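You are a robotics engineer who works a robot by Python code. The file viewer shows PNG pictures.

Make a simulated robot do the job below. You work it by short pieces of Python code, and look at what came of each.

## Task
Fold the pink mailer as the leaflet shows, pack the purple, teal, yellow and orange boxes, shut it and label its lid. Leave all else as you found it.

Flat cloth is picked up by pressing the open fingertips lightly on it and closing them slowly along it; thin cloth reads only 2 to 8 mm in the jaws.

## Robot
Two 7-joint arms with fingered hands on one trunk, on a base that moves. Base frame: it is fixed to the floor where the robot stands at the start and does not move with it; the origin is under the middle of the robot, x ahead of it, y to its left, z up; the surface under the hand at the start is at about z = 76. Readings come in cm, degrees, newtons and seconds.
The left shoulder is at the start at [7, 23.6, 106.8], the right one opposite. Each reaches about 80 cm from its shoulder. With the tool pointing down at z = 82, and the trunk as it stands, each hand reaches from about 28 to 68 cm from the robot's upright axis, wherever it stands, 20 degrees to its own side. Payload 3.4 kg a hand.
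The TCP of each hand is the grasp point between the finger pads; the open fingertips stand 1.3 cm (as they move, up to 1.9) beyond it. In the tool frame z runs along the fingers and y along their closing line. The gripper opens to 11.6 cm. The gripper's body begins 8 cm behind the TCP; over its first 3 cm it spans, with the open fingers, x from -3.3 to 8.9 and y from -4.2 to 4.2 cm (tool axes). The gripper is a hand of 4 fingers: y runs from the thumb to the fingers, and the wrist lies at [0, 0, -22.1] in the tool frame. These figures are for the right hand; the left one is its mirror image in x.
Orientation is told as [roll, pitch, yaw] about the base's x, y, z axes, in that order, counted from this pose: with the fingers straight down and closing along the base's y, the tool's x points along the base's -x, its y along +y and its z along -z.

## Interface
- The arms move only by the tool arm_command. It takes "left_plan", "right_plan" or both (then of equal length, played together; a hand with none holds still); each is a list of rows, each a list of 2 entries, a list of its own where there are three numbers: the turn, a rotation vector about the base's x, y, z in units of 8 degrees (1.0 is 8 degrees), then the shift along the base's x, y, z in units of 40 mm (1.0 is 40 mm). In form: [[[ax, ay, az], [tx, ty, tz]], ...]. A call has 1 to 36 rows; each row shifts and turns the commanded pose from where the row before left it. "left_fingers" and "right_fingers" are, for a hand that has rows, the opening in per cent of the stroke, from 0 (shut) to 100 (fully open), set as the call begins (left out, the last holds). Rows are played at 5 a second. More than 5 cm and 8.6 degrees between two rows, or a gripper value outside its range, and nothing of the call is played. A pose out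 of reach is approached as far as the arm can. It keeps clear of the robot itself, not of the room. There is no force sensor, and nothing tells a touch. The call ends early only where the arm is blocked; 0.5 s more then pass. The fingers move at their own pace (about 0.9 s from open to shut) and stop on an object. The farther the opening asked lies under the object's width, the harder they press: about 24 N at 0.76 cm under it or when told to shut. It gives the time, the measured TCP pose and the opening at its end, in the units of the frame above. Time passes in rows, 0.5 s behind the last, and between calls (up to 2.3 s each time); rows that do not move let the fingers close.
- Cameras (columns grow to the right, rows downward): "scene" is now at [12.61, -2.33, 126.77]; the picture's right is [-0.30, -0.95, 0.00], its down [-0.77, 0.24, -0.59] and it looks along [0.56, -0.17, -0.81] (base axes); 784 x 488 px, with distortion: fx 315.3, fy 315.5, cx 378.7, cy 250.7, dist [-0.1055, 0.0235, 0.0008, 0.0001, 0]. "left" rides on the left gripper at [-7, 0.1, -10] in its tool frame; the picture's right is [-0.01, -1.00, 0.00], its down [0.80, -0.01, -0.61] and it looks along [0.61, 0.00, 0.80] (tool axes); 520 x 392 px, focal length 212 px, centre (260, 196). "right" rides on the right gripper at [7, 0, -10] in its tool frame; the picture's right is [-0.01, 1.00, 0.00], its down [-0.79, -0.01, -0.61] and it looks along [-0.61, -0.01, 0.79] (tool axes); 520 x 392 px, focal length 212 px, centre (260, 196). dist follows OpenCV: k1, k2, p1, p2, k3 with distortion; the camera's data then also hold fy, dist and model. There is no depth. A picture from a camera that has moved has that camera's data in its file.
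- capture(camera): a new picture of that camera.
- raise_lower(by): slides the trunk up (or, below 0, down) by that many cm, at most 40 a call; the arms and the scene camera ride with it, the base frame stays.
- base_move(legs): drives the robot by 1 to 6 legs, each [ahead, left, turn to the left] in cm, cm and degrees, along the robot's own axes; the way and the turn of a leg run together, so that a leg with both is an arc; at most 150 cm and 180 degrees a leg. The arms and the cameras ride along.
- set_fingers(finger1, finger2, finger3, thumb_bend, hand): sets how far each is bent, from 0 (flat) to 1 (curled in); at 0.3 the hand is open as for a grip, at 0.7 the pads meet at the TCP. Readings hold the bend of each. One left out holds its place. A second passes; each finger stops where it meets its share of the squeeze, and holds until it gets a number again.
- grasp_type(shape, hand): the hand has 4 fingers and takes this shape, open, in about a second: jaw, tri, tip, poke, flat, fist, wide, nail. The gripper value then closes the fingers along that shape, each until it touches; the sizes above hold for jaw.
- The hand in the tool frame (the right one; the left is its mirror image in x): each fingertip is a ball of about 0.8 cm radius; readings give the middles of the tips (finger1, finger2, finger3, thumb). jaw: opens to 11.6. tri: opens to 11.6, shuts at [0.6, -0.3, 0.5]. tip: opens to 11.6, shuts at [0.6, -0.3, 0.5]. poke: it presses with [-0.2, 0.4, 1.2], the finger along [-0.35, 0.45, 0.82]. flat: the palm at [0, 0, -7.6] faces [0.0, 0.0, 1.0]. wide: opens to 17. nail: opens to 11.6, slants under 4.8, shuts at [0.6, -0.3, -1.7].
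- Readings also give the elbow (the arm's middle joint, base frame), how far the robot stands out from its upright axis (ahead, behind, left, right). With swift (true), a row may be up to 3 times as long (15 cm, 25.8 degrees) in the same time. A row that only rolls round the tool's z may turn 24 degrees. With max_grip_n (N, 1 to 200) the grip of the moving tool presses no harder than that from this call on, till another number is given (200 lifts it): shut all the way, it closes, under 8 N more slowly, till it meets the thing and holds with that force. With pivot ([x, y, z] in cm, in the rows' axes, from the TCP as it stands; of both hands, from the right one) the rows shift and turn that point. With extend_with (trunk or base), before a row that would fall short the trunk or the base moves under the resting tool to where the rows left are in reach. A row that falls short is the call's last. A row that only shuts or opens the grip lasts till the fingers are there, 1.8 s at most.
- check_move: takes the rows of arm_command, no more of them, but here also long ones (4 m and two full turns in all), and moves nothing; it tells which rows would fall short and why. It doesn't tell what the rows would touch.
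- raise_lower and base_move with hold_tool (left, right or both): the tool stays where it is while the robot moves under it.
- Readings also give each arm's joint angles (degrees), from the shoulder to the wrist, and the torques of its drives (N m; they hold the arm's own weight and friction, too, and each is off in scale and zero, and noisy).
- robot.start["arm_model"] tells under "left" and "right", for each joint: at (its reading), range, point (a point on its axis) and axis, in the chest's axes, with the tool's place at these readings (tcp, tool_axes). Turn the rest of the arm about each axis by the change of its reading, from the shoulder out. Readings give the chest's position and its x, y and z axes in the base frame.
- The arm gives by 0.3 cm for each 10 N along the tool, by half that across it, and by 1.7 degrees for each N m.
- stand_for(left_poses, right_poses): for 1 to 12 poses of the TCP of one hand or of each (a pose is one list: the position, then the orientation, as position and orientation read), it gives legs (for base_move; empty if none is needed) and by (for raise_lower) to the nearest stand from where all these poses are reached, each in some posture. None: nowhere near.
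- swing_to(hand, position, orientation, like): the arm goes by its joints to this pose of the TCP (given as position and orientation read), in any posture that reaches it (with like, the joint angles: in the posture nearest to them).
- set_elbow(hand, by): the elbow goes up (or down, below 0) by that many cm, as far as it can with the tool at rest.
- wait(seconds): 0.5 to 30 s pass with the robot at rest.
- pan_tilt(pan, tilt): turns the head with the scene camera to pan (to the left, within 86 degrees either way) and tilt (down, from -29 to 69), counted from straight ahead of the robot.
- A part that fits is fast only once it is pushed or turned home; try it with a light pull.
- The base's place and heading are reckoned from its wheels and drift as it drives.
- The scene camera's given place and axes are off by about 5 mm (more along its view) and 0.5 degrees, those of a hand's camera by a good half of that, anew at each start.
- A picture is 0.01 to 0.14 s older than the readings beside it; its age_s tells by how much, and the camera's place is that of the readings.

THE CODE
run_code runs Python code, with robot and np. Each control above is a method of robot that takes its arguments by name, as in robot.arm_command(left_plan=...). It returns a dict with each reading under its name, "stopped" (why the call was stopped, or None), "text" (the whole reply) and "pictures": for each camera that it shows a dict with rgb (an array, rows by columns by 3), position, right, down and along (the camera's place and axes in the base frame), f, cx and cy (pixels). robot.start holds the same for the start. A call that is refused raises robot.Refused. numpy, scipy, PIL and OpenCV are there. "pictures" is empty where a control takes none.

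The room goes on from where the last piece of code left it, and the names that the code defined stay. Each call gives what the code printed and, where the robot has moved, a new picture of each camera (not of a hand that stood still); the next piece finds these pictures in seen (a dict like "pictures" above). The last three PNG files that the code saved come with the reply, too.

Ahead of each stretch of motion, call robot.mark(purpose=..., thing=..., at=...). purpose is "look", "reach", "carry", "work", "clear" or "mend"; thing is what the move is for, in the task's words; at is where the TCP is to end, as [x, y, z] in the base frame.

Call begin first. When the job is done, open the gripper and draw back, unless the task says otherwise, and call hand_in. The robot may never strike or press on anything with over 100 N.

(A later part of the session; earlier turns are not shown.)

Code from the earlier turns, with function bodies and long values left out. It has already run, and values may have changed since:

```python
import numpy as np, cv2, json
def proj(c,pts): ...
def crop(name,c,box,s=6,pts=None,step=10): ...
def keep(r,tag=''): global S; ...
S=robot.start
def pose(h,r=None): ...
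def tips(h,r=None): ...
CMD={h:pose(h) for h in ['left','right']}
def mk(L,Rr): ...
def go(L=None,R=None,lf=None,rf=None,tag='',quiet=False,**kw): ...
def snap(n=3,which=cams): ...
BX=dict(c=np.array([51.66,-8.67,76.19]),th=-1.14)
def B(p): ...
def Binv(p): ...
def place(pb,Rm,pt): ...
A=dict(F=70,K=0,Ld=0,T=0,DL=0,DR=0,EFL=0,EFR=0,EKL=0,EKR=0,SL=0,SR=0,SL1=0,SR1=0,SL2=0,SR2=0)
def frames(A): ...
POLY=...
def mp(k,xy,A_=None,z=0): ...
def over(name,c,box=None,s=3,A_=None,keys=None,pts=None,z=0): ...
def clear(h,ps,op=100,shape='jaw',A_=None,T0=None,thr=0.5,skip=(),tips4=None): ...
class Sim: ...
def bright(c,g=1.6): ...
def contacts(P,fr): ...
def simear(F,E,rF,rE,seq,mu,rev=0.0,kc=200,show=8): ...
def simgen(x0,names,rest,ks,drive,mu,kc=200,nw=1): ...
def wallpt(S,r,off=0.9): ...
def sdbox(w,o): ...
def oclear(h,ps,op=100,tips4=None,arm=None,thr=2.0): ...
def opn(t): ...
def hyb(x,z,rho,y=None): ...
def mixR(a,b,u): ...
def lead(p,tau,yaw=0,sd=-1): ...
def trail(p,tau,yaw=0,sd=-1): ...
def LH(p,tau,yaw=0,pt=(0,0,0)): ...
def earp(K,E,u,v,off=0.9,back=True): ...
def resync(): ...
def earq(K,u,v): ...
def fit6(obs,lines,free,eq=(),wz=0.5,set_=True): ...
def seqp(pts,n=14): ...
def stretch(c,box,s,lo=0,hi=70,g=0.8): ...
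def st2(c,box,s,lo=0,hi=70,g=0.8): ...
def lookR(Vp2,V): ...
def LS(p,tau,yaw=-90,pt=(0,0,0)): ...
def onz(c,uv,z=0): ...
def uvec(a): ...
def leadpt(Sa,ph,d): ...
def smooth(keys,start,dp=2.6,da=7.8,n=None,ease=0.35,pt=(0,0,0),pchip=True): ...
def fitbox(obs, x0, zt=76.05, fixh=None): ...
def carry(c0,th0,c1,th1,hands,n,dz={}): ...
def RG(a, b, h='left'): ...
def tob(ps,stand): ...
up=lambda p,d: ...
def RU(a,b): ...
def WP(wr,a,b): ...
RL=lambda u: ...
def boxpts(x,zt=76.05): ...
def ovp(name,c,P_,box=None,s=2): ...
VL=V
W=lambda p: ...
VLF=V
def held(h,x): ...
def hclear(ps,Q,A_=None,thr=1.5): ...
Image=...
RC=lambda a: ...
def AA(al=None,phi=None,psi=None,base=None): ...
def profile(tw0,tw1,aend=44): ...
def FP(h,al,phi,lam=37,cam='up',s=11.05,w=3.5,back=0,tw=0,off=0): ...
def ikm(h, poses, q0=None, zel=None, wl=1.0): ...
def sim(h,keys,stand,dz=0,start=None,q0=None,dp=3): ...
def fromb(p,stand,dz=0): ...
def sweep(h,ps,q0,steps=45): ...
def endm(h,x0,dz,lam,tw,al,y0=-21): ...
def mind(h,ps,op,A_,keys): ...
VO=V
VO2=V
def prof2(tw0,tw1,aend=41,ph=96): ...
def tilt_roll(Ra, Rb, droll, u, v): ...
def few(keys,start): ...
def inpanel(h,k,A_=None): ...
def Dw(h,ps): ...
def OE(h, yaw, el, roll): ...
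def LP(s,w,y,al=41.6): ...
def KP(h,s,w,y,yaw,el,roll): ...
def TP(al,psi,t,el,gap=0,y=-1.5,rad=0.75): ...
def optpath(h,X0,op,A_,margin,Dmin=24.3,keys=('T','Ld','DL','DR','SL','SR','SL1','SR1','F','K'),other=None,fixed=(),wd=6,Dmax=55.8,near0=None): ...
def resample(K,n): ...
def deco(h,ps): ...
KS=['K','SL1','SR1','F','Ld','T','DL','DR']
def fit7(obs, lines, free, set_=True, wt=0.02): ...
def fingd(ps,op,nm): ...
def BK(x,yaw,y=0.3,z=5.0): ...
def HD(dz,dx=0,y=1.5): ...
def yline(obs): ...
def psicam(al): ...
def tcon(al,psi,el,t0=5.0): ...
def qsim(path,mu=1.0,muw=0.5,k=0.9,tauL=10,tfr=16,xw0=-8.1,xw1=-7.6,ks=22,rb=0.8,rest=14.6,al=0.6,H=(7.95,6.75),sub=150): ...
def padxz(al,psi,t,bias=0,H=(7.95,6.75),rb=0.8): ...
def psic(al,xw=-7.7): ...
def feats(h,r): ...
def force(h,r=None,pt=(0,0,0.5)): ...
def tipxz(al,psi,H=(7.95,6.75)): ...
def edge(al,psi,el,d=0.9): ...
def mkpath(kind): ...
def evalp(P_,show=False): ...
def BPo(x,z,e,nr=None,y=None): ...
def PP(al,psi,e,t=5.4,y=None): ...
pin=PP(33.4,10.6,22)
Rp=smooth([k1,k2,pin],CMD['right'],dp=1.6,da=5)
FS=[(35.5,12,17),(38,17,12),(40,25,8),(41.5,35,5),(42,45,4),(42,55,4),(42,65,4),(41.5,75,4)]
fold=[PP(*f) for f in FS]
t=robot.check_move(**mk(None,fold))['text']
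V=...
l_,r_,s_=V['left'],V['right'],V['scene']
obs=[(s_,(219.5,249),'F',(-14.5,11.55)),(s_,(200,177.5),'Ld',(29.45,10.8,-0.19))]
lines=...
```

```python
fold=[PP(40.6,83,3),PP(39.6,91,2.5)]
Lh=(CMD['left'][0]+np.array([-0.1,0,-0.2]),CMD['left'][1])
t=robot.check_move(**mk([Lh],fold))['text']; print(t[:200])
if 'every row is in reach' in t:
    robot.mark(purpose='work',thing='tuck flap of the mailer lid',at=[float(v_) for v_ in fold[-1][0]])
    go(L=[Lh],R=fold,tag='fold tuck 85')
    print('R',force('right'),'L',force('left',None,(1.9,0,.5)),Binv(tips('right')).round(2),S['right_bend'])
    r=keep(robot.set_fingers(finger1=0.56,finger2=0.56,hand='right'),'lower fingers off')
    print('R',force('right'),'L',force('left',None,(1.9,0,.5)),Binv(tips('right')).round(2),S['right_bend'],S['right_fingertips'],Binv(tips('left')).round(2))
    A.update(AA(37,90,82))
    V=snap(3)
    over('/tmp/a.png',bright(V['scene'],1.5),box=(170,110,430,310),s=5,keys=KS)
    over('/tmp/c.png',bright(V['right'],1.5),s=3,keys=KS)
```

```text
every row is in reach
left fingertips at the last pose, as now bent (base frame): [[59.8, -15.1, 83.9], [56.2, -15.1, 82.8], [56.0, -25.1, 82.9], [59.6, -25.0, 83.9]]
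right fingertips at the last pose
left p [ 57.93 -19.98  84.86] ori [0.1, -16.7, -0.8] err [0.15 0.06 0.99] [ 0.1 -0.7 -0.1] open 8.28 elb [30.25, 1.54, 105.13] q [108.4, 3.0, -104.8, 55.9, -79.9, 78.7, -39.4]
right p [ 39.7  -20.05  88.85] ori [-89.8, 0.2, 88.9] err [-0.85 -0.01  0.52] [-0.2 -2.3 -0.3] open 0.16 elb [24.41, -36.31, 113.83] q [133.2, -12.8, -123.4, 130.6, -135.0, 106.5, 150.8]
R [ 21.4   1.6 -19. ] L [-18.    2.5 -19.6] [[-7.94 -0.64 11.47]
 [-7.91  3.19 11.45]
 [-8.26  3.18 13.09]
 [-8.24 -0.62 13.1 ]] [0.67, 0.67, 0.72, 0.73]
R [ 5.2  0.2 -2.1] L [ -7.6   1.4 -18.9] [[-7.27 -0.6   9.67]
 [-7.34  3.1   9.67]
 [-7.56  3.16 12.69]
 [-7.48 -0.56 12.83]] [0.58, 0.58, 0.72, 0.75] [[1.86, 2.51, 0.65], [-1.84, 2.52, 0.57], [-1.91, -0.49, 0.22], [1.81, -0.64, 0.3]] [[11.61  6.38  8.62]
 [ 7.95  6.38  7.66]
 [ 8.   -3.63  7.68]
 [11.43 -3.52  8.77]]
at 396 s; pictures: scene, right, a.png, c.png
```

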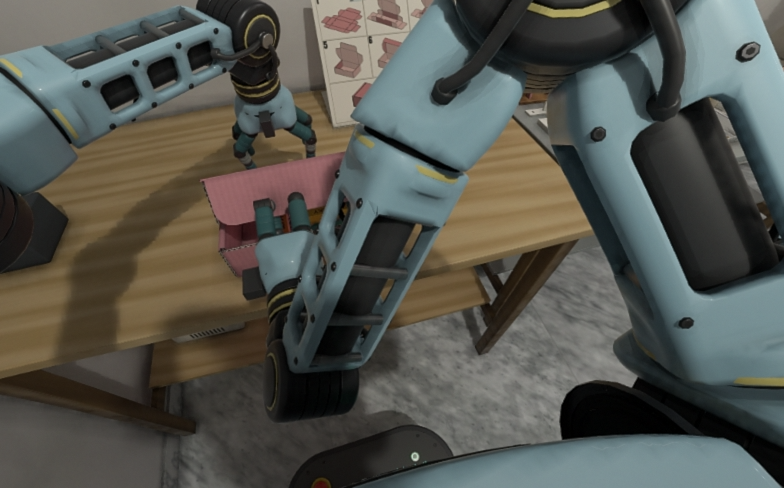

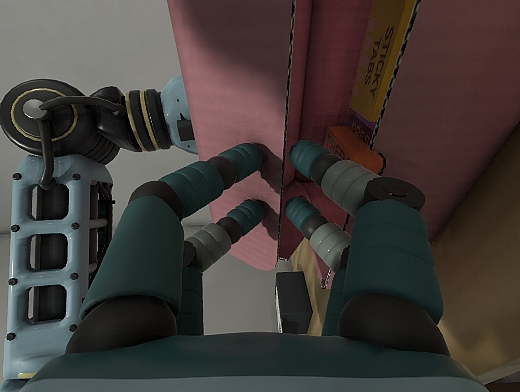

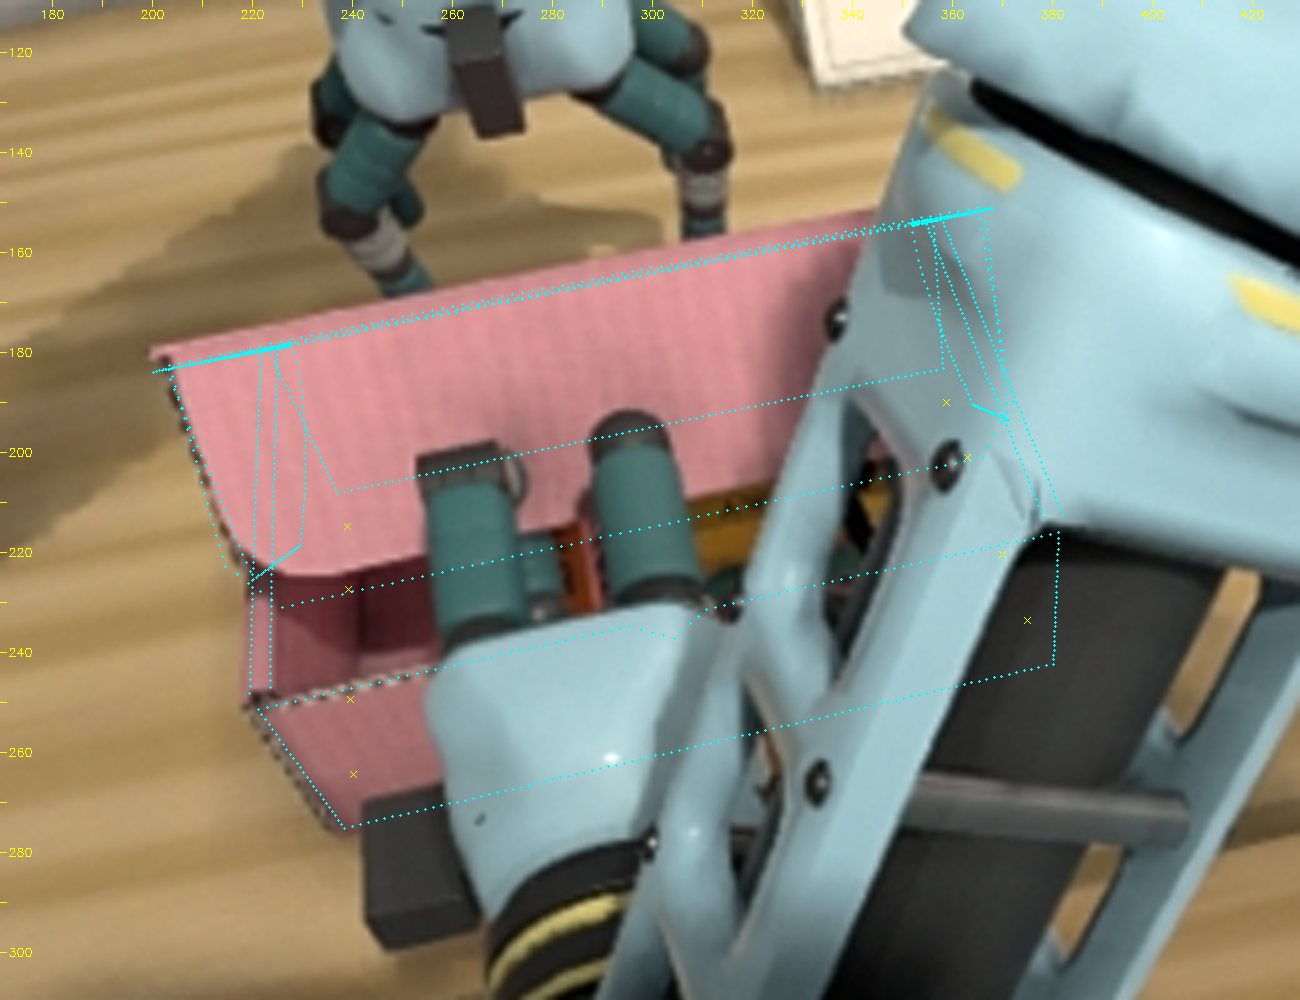

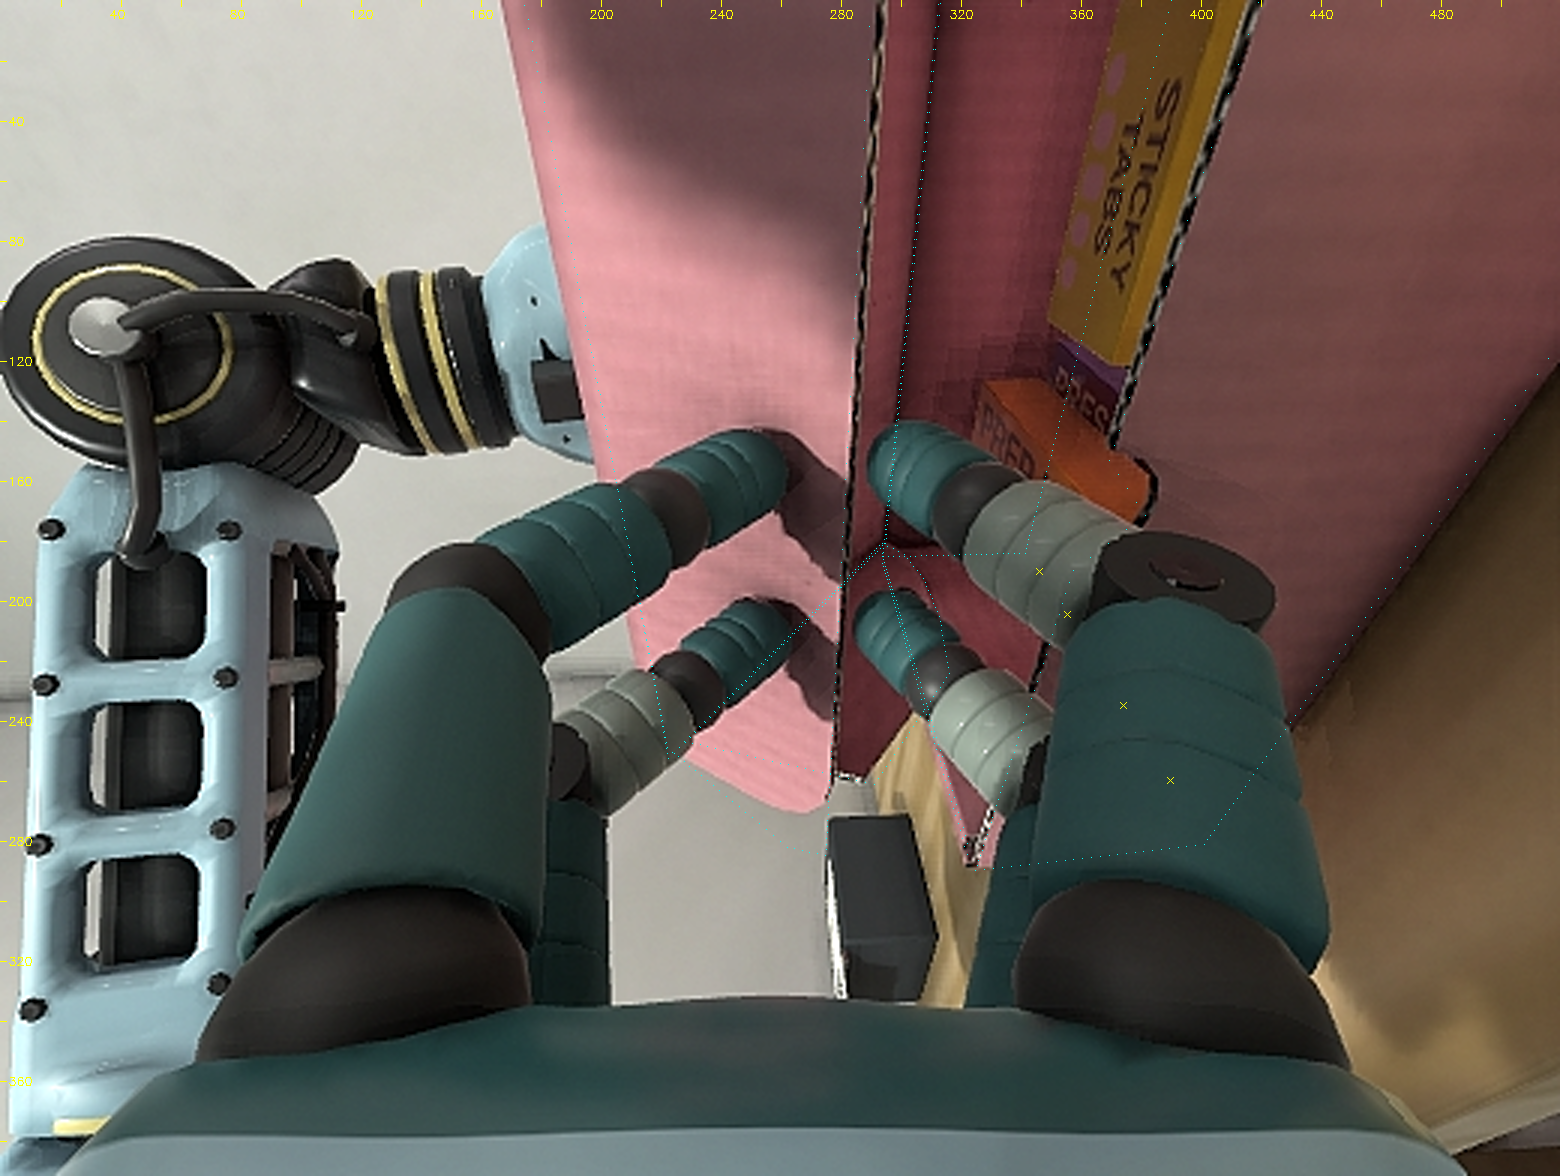

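```python
l_,r_,s_=V['left'],V['right'],V['scene']
cr=yline([(r_,(167,0)),(r_,(198,155)),(s_,(300,160))]); tp=yline([(r_,(293,0)),(r_,(281.5,190)),(s_,(245,222.5)),(s_,(315,207))]); hg=yline([(r_,(311,0)),(l_,(260,202.5))])
print('crease',cr,'tip',tp,'hinge',hg,'len',np.linalg.norm(cr-tp),np.linalg.norm(cr-hg))
print('front top',yline([(r_,(418,0)),(r_,(372,140)),(s_,(240,246.5))]),'F top z6.76',onz(r_,(418,0),6.76),onz(r_,(372,140),6.76),onz(r_,(323,286),6.76))
obs=[(s_,(219.5,251),'F',(-14.5,11.55)),(s_,(200,180),'Ld',(29.45,10.8,-0.19)),(r_,(323,287),'F',(-14.5,11.55,-0.09))]
lines=[(r_,(311,0),'K',(14.45,9,0),(14.45,-9,0)),(r_,(418,0),'F',(-14.5,9,-0.09),(-14.5,-9,-0.09)),(r_,(372,140),'F',(-14.5,9,-0.09),(-14.5,-9,-0.09)),
(r_,(519,121),'base',(-7.8,9,-0.15),(-7.8,-9,-0.15)),(r_,(432,238),'base',(-7.8,9,-0.15),(-7.8,-9,-0.15)),
(r_,(167,0),'T',(29.45,9,-0.19),(29.45,-9,-0.19)),(r_,(198,155),'T',(29.45,9,-0.19),(29.45,-9,-0.19)),(r_,(293,0),'T',(35.9,9,-0.095),(35.9,-9,-0.095)),(r_,(281.5,190),'T',(35.9,9,-0.095),(35.9,-9,-0.095)),
(s_,(245,222.5),'T',(35.9,9,-0.19),(35.9,-9,-0.19)),(s_,(315,207),'T',(35.9,9,-0.19),(35.9,-9,-0.19)),(s_,(300,160),'T',(29.45,9,-0.19),(29.45,-9,-0.19)),(l_,(260,202.5),'K',(14.5,9,-0.19),(14.5,-9,-0.19))]
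x=fit7(obs,lines,['Ld','T','K','F'],wt=20)
print(mp('K',(14.5,0),z=-0.09),mp('Ld',(29.45,0),z=-0.09),mp('F',(-14.5,0),z=0),mp('T',(35.9,0),z=-0.09))
print(inpanel('right','T'))
print(Binv(pose('right')[0]),Binv(CMD['right'][0]),deco('right',pose('right')),deco('right',CMD['right']))
```

```text
crease [-4.05 16.09] tip [-7.64 10.88] hinge [7.94 6.82] len 6.327100441750549 15.155626018083185
front top [-7.86  6.72] F top z6.76 [-7.96 -6.6   6.76] [-7.9  -1.72  6.76] [-7.6  11.68  6.76]
pose [ 48.34 -21.43  -1.32] tip 0.0 {'Ld': 51.9, 'T': 90.9, 'K': 89.8, 'F': 86.9} alpha 38.3 res [1.7 1.9 0.8] [-1.4  0.1  0.   0.3 -0.4  0.6 -0.7 -0.1 -0.  -0.3 -1.2  0.2  0.3]
[[7.67138485 0.         6.75996662]] [[-4.05875915  0.         16.02852755]] [[-7.93269437  0.          6.75475594]] [[-7.97695768  0.         10.90503067]]
[[36.54 -0.69  1.1 ]
 [36.6   3.01  1.02]
 [34.34  3.08 -0.99]
 [34.16 -0.64 -0.99]]
[-7.97454932  1.16414313 12.21      ] [-7.81992025  1.21250797 12.09361898] [14.9309576   5.90621556  1.16781839  0.42152679  2.39999634 90.10008779] [14.73751353  5.89126544  1.2172392   0.54268312  2.5        90.        ]
at 396 s; pictures: none, as the robot has not moved
```

```python
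T4=np.array(S['right_fingertips']); upb=T4[2:].mean(0); upb[0]=0; print(upb)
g0=90.9-38.3
def UP(al,psi,e):
    t=4.8-0.8*np.radians((psi-al-g0)+(e-2.5))
    T=frames(AA(al,None,psi))['T']; pb=(T@np.array([29.45+t,1.2,-0.99,1]))[:3]+np.array([0.2,0,-0.1])
    return place(pb,OE('right',0.3,e,90),upb),t
FS=[(37,93,9),(35.5,95,16),(33.7,97.5,23),(31.5,100,30),(29,102.5,37),(26.5,104.5,41.5),(24,105.5,43),(21.5,104.5,43),(19.3,102.7,43)]
tuck=[UP(*f)[0] for f in FS]
for p,f in zip(tuck,FS):
    print(f,'t %.1f'%UP(*f)[1],Binv(p[0]+p[1]@upb).round(2),mp('T',(35.75,0),AA(f[0],90,f[1]),z=-0.19)[0].round(2),clear('right',p,0,A_=AA(f[0],90,f[1]),thr=0.45,tips4=T4))
t=robot.check_move(**mk(None,tuck))['text']; print(t[:200])
```

```text
[ 0.    -0.565  0.26 ]
(37, 93, 9) t 4.7 [-7.42  1.2  12.3 ] [-7.87  0.   10.59] T/f1tip^0.4 T/f2tip^0.4 T/f3tip_-0.2 T/thtip_-0.2
(35.5, 95, 16) t 4.5 [-7.37  1.2  11.91] [-7.78  0.   10.06] T/f1tip^0.2 T/f2tip^0.2 T/f3tip_-0.2 T/thtip_-0.3
(33.7, 97.5, 23) t 4.4 [-7.3   1.2  11.44] [-7.64  0.    9.45] T/f1tip_0.2 T/f2tip_0.2 T/f3tip_-0.2 T/thmid_0.4 T/thtip_-0.3
(31.5, 100, 30) t 4.2 [-7.25  1.2  10.9 ] [-7.48  0.    8.75] T/f1tip_0.3 T/f2tip_0.3 T/f3mid_0.4 T/f3tip_-0.2 T/thmid_0.3 T/thtip_-0.3
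(29, 102.5, 37) t 4.0 [-7.21  1.2  10.3 ] [-7.29  0.    8.  ] F/f1tip_0.3 F/f2tip_0.4 T/f3mid_0.3 T/f3tip_-0.1 T/thmid_0.2 T/thtip_-0.3
(26.5, 104.5, 41.5) t 3.9 [-7.2  1.2  9.7] [-7.12  0.    7.29] F/f1tip_0.2 F/f2tip_0.2 T/f3mid_0.2 T/f3tip_-0.1 T/thmid_0.1 T/thtip_-0.3
(24, 105.5, 43) t 3.8 [-7.24  1.2   9.08] [-7.02  0.    6.62] F/f1tip_0.1 F/f2tip_0.2 T/f3mid_0.2 T/f3tip_-0.1 T/thmid_0.0 T/thtip_-0.3
(21.5, 104.5, 43) t 3.8 [-7.4   1.2   8.47] [-7.11  0.    6.  ] F/f1tip_0.3 F/f2tip_0.4 T/f3mid_0.1 T/f3tip_-0.1 T/thmid_-0.0 T/thtip_-0.3
(19.3, 102.7, 43) t 3.8 [-7.57  1.2   7.93] [-7.26  0.    5.45] F/f3tip^0.4 T/f3mid_0.1 T/f3tip_-0.1 T/thmid_-0.0 T/thtip_-0.3
every row is in reach
right fingertips at the last pose, as now bent (base frame): [[38.9, -21.9, 81.7], [38.9, -18.1, 81.7], [40.7, -18.2, 84.2], [40.8, -21.9, 84.2]]
at 396 s; pictures: scene
```

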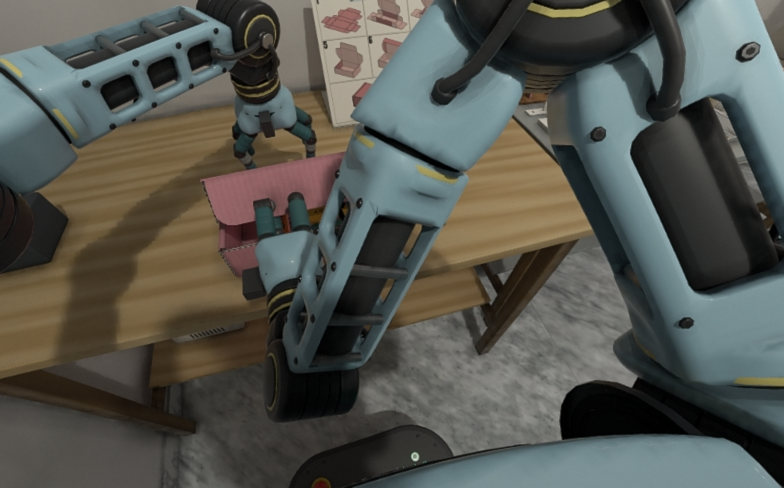

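```python
import inspect
print(np.round(np.array(tuck),2).reshape(-1,6))
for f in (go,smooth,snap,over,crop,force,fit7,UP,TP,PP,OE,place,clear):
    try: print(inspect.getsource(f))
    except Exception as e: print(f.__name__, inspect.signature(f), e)
print(A, BX)
print(pose('right'),pose('left'))
```

```text
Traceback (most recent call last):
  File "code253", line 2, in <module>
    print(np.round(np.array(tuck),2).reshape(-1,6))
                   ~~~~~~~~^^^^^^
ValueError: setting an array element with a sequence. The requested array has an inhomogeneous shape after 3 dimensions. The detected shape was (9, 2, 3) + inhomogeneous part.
at 396 s; pictures: none, as the robot has not moved
```

```python
for k in tuck: print(k if not isinstance(k,(tuple,list)) else [np.round(x,2).tolist() for x in k])
print(A, BX)
print(pose('right'),pose('left'))
```

```text
[[40.6, -20.05, 88.02], [[-0.02, -0.16, 0.99], [-1.0, 0.0, -0.02], [0.0, -0.99, -0.16]]]
[[40.59, -20.05, 87.68], [[-0.02, -0.28, 0.96], [-1.0, 0.0, -0.02], [0.0, -0.96, -0.28]]]
[[40.61, -20.05, 87.26], [[-0.02, -0.39, 0.92], [-1.0, 0.01, -0.02], [0.0, -0.92, -0.39]]]
[[40.61, -20.05, 86.78], [[-0.02, -0.5, 0.87], [-1.0, 0.01, -0.02], [0.0, -0.87, -0.5]]]
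[[40.61, -20.05, 86.25], [[-0.02, -0.6, 0.8], [-1.0, 0.01, -0.01], [0.0, -0.8, -0.6]]]
[[40.6, -20.05, 85.69], [[-0.02, -0.66, 0.75], [-1.0, 0.01, -0.01], [0.0, -0.75, -0.66]]]
[[40.55, -20.05, 85.09], [[-0.02, -0.68, 0.73], [-1.0, 0.01, -0.01], [0.0, -0.73, -0.68]]]
[[40.39, -20.05, 84.47], [[-0.02, -0.68, 0.73], [-1.0, 0.01, -0.01], [0.0, -0.73, -0.68]]]
[[40.22, -20.04, 83.93], [[-0.02, -0.68, 0.73], [-1.0, 0.01, -0.01], [0.0, -0.73, -0.68]]]
{'F': np.float64(86.88223067097883), 'K': np.float64(89.821129416914), 'Ld': np.float64(51.864880781863796), 'T': np.float64(90.90700794469743), 'DL': 90, 'DR': 90, 'EFL': 90, 'EFR': 90, 'EKL': 90, 'EKR': 90, 'SL': np.float64(89.94323296787718), 'SR': np.float64(89.3268593646284), 'SL1': 83, 'SR1': 85, 'SL2': 97, 'SR2': 95} {'c': array([ 48.3356782 , -21.42716888,  76.24      ]), 'th': np.float64(-1.3173355506208646)}
(array([ 40.39, -20.08,  88.45]), array([[-0.01570729, -0.0418431 ,  0.99900072],
       [-0.99987511,  0.00240134, -0.01562046],
       [-0.00174533, -0.99912131, -0.04187559]])) (array([ 57.83, -20.2 ,  84.82]), array([[-9.60685501e-01,  1.39621803e-02,  2.77287622e-01],
       [ 1.34145718e-02,  9.99902524e-01, -3.87191720e-03],
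       [-2.77314653e-01, -2.16840434e-19, -9.60779154e-01]]))
at 396 s; pictures: none, as the robot has not moved
```

```python
robot.mark(purpose='work',thing='tuck flap of the mailer into the front wall',at=[round(float(v),1) for v in tuck[-1][0]])
go(R=tuck,tag='tuck')
print(force('right'),force('left'))
snap(3)
print(inpanel('right','T'))
over('t_s.png','scene',s=4,box=(300,120,520,330))
over('t_r.png','right',s=2)
```

```text
left p [ 57.79 -20.23  84.86] ori [0.0, -16.1, -0.6] err [ 0.01 -0.19  0.99] [-0.  -0.1  0.1] open 8.21 elb [30.0, 1.72, 105.39] q [108.6, 3.1, -104.6, 56.4, -79.5, 79.1, -39.2]
right p [ 40.13 -20.15  84.16] ori [-47.3, 0.1, 88.8] err [-0.09 -0.11  0.23] [-0.1 -0.3 -0.2] open 1.55 elb [26.55, -46.41, 113.15] q [128.4, 10.1, -111.5, 125.6, -110.4, 78.1, 120.5]
[ 4.7 -0.3 -2.3] [ -4.7   1.5 -20.1]
[[41.15 -0.83  1.81]
 [41.14  2.96  1.85]
 [38.08  3.    1.67]
 [38.18 -0.69  1.77]]
Traceback (most recent call last):
  File "code255", line 6, in <module>
    over('t_s.png','scene',s=4,box=(300,120,520,330))
    ~~~~^^^^^^^^^^^^^^^^^^^^^^^^^^^^^^^^^^^^^^^^^^^^^
  File "code31", line 28, in over
    box=box or (0,0,c['rgb'].shape[1],c['rgb'].shape[0]); im=crop(None,c,box,s,pts=pts,step=10 if s>3 else 20)
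                                                             ~~~~^^^^^^^^^^^^^^^^^^^^^^^^^^^^^^^^^^^^^^^^^^^^^
  File "code3", line 6, in crop
    im=cv2.resize(img[y0:y1,x0:x1],None,fx=s,fy=s,interpolation=cv2.INTER_CUBIC)
                  ~~~^^^^^^^^^^^^^
TypeError: string indices must be integers, not 'tuple'
at 399 s; pictures: scene, right
```

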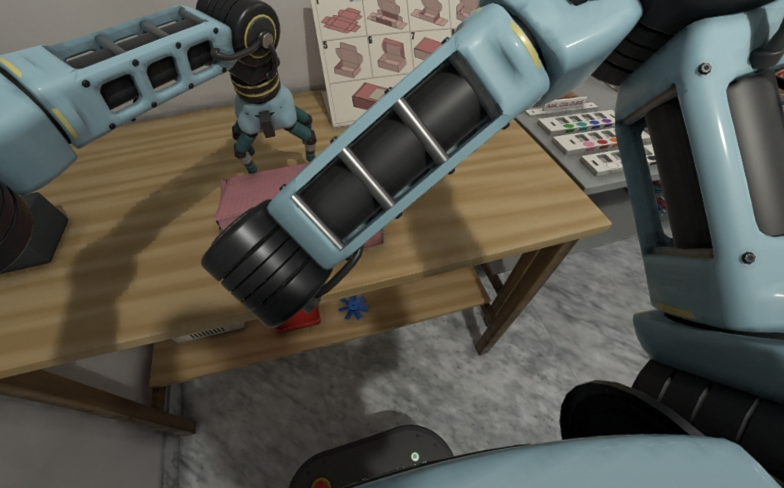

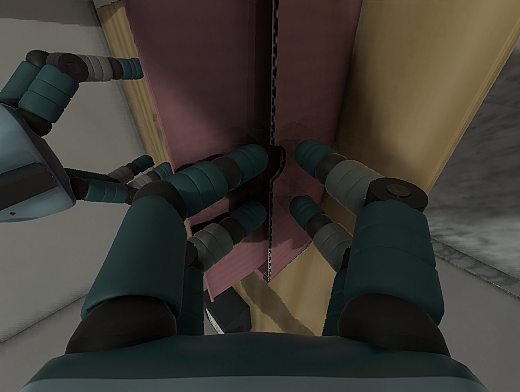

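```python
A2=AA(19.3,None,102.7)
print(A2)
print(tips('right'), [Binv(p) for p in tips('right')])
print(V.keys())
over('t_r.png',V['right'],s=2,A_=A2)
bright('t_r2.png',V['right']) if False else None
import inspect
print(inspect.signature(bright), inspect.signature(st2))
over('t_l.png',V['left'],s=2,A_=A2)
```

```text
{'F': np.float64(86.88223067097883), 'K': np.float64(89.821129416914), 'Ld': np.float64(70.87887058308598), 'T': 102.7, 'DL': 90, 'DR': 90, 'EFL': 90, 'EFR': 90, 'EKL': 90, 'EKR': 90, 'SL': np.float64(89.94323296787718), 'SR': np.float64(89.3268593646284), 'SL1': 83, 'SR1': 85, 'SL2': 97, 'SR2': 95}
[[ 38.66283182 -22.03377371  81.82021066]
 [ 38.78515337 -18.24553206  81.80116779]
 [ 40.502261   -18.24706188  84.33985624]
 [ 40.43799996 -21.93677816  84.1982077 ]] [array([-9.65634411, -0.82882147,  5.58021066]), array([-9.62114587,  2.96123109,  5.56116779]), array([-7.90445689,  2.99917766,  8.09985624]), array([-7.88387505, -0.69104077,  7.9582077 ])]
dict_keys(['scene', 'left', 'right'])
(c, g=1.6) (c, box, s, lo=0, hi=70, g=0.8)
at 399 s; pictures: t_r.png, t_l.png
```

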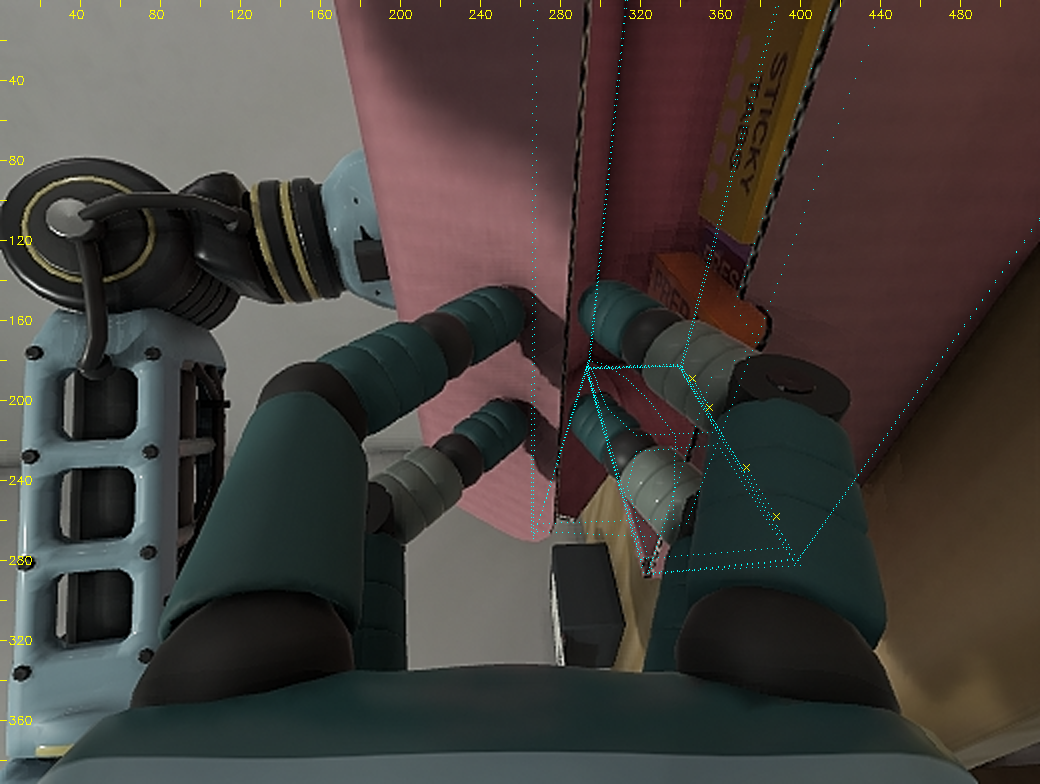

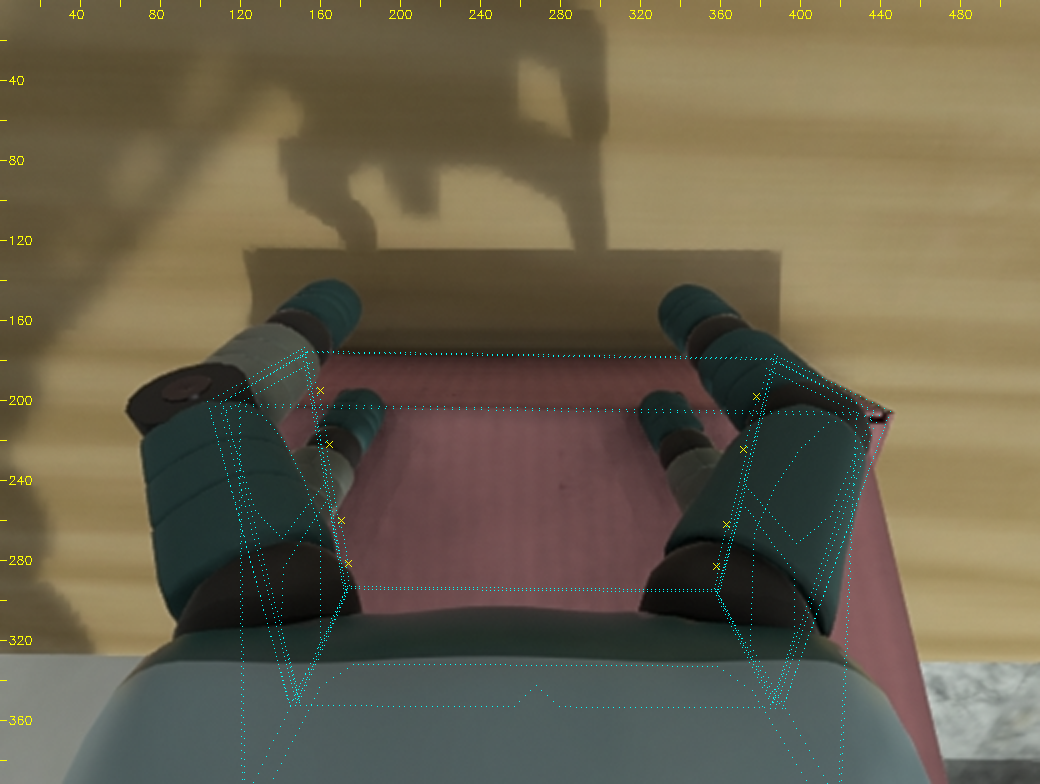

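```python
V=snap(3)
print(type(V))
Vb=dict(V['right']); Vb['rgb']=bright(V['right'],1.6) if isinstance(bright(V['right'],1.6),np.ndarray) else bright(V['right'],1.6)['rgb']
over('t_r.png',Vb,s=3,A_=A2,box=(100,0,440,330))
crop('t_r2.png',Vb,(180,0,400,330),s=3)
crop('t_s.png',V['scene'],(180,100,420,300),s=4)
```

```text
<class 'dict'>
at 399 s; pictures: t_r.png, t_r2.png, t_s.png
```

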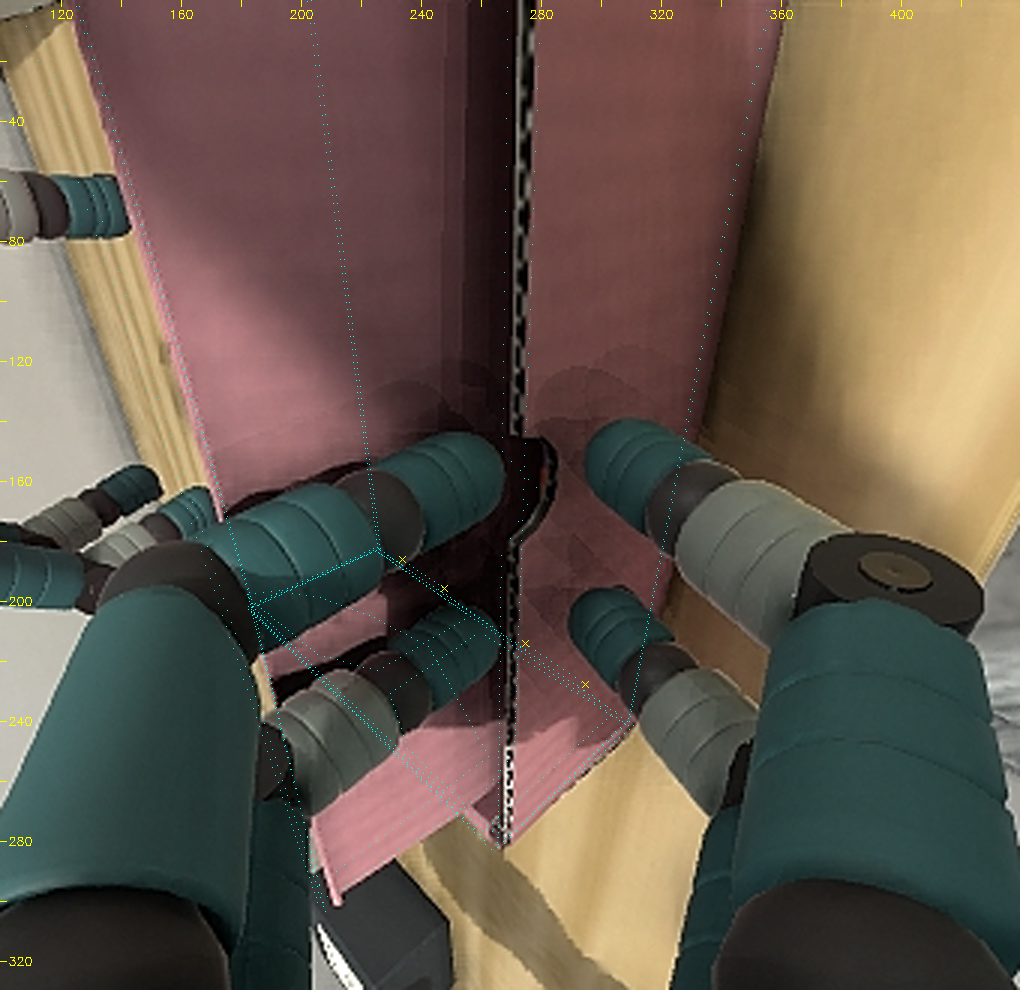

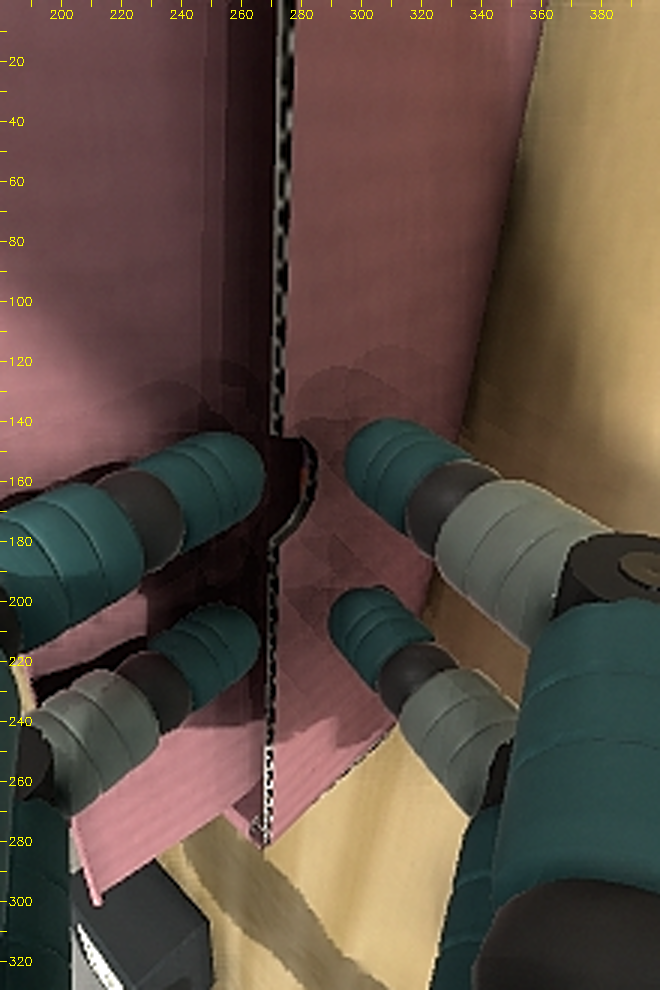

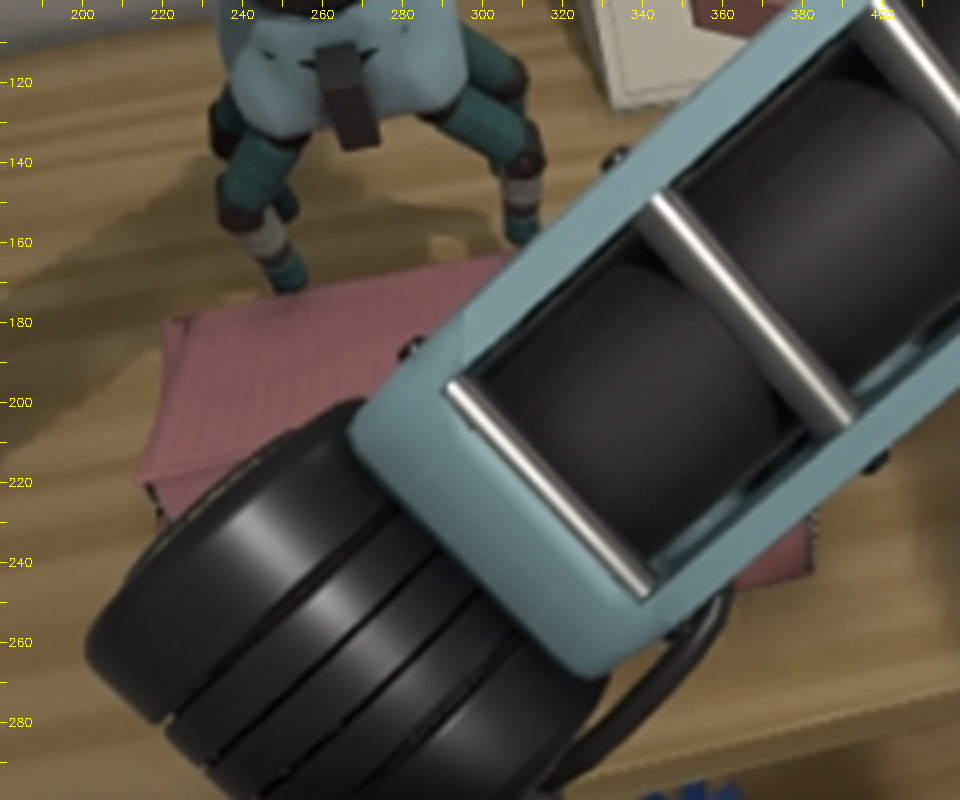

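```python
print(list(POLY.keys()), POLY['T'], POLY['Ld'])
c=V['right']
for al in (19.3,21,23,25):
    A3=AA(al,None,102.7)
    H=np.array([7.67,6.76]); 
    P=np.array([B([7.67-14.95*np.cos(np.radians(al)),y,6.76+14.95*np.sin(np.radians(al))]) for y in (-5,0,5,10.8)])
    print(al,np.round([proj(c,p) for p in P],1).tolist())
over('t_r.png',Vb,s=3,A_=A2,box=(100,0,440,330),keys=['Ld','T','F'])
print(S['right'].keys() if isinstance(S,dict) and 'right' in S else type(S))
```

```text
['base', 'F', 'K', 'Ld', 'T', 'DL', 'EFL', 'EKL', 'SL', 'SL1', 'SL2', 'DR', 'EFR', 'EKR', 'SR', 'SR1', 'SR2'] [(29.45, -10.4), (34.6, -10.3), (35.9, -9.2), (35.9, 9.2), (34.6, 10.3), (29.45, 10.4)] [(14.5, -10.8), (29.45, -10.8), (29.45, 10.8), (14.5, 10.8)]
19.3 [[[130.1, 72.1]], [[170.2, 193.2]], [[191.7, 258.2]], [[206.8, 303.9]]]
21 [[[115.0, 73.0]], [[160.2, 195.4]], [[184.3, 260.6]], [[201.1, 306.1]]]
23 [[[96.6, 74.0]], [[148.2, 197.9]], [[175.3, 263.2]], [[194.2, 308.6]]]
25 [[[77.6, 75.0]], [[135.8, 200.2]], [[166.2, 265.7]], [[187.2, 310.9]]]
<class 'dict'>
at 399 s; pictures: t_r.png
```

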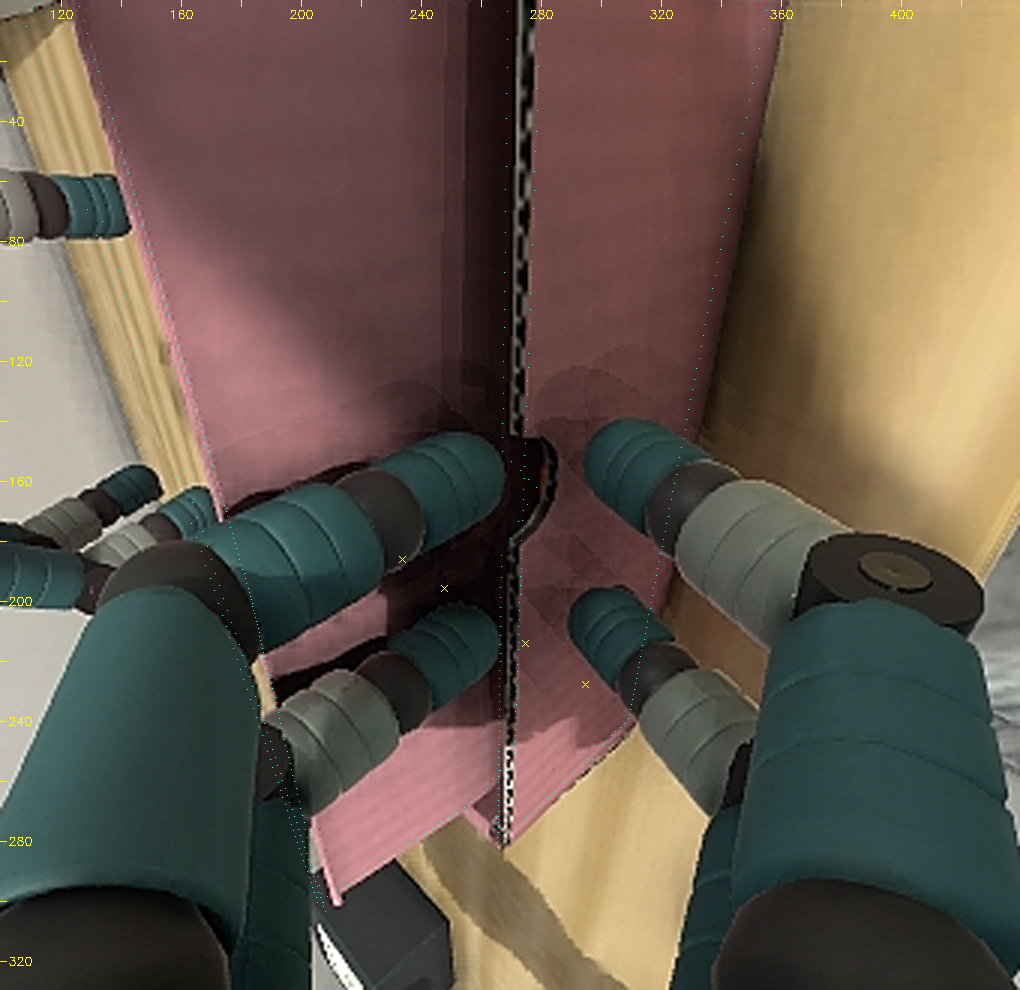

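```python
A.update(AA(17.7,None,101))
from PIL import Image
def sv(n,c,s=2):
    im=c['rgb']; Image.fromarray(cv2.resize(np.clip(im,0,255).astype(np.uint8),None,fx=s,fy=s,interpolation=cv2.INTER_CUBIC)).save(n)
sv('a.png',VO['left']); sv('b.png',VO2['left']); sv('c.png',VLF['right'])
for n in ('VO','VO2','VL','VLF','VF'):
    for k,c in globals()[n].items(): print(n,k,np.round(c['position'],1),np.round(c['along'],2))
```

```text
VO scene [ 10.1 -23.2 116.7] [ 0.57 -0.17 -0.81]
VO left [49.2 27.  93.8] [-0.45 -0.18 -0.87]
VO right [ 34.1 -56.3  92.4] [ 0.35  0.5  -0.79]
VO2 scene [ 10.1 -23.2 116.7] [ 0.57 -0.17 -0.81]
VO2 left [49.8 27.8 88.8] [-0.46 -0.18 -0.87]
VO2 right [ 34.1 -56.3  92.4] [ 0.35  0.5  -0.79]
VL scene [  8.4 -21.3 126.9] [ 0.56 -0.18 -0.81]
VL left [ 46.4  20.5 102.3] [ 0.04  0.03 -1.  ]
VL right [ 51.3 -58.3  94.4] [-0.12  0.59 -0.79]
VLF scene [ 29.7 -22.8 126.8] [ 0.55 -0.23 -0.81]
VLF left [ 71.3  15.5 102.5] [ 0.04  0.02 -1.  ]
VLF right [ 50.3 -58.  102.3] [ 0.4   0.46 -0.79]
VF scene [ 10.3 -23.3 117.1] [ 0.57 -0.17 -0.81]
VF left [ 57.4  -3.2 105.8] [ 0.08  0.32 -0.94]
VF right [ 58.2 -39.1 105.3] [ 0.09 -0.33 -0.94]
at 399 s; pictures: a.png, b.png, c.png
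```

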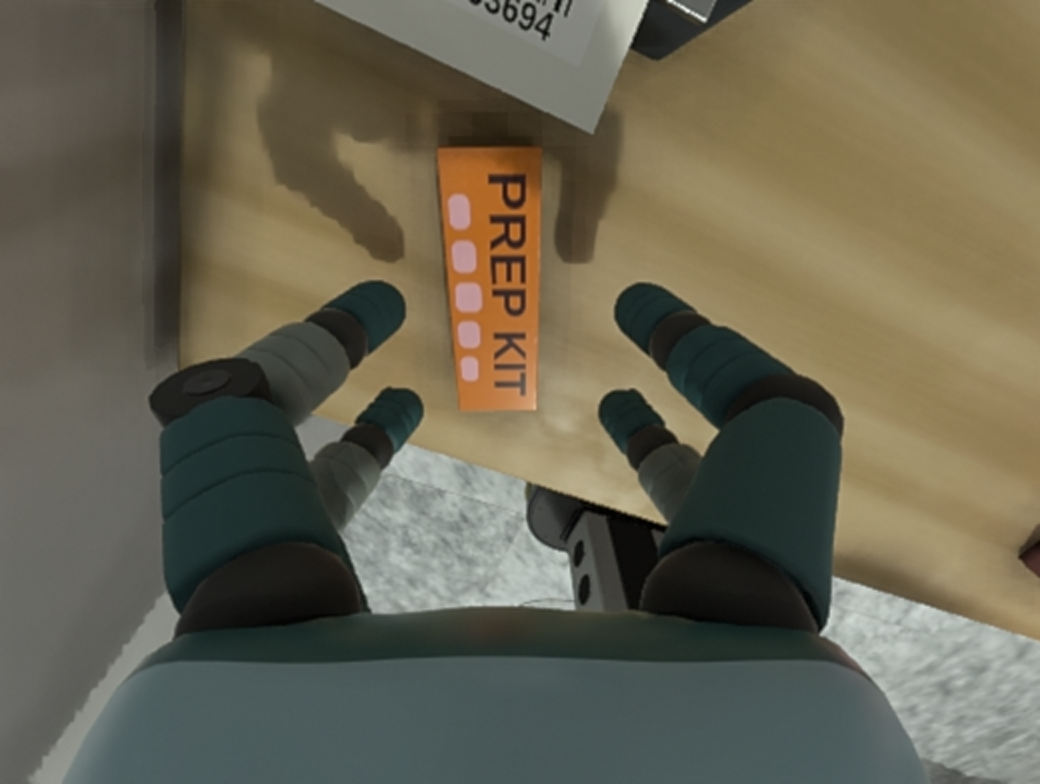

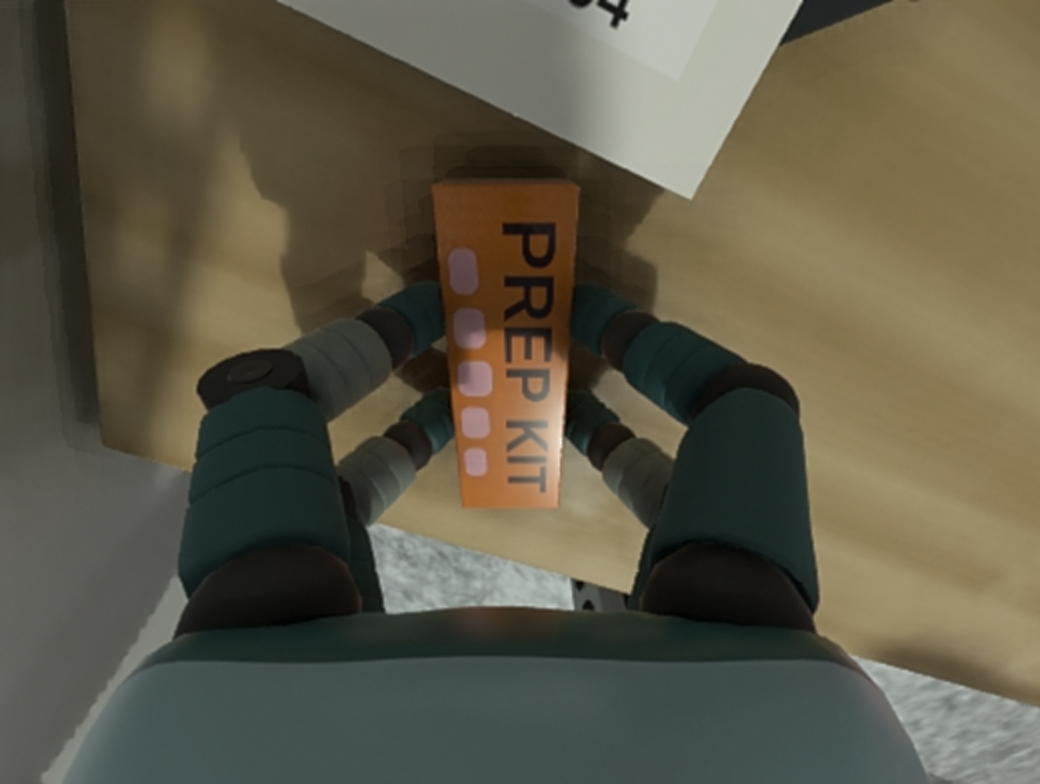

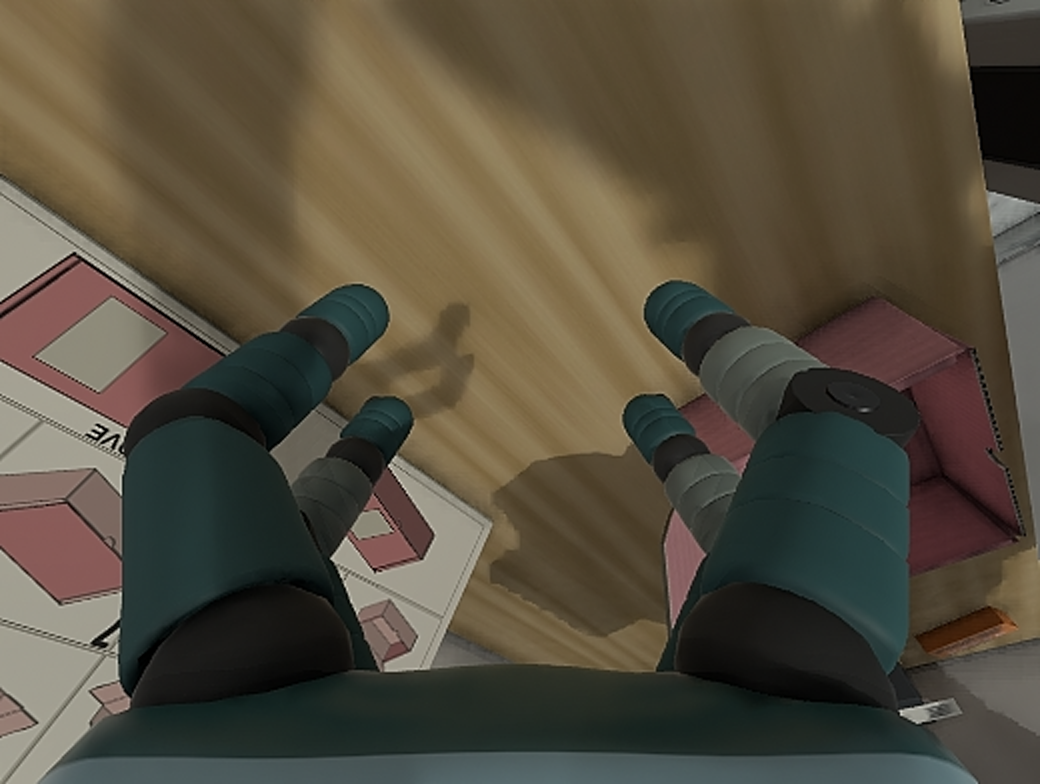

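```python
sv('a.png',VL['left']); sv('b.png',VLF['left']); sv('c.png',VLF['scene'])
```

```text
at 399 s; pictures: a.png, b.png, c.png
```

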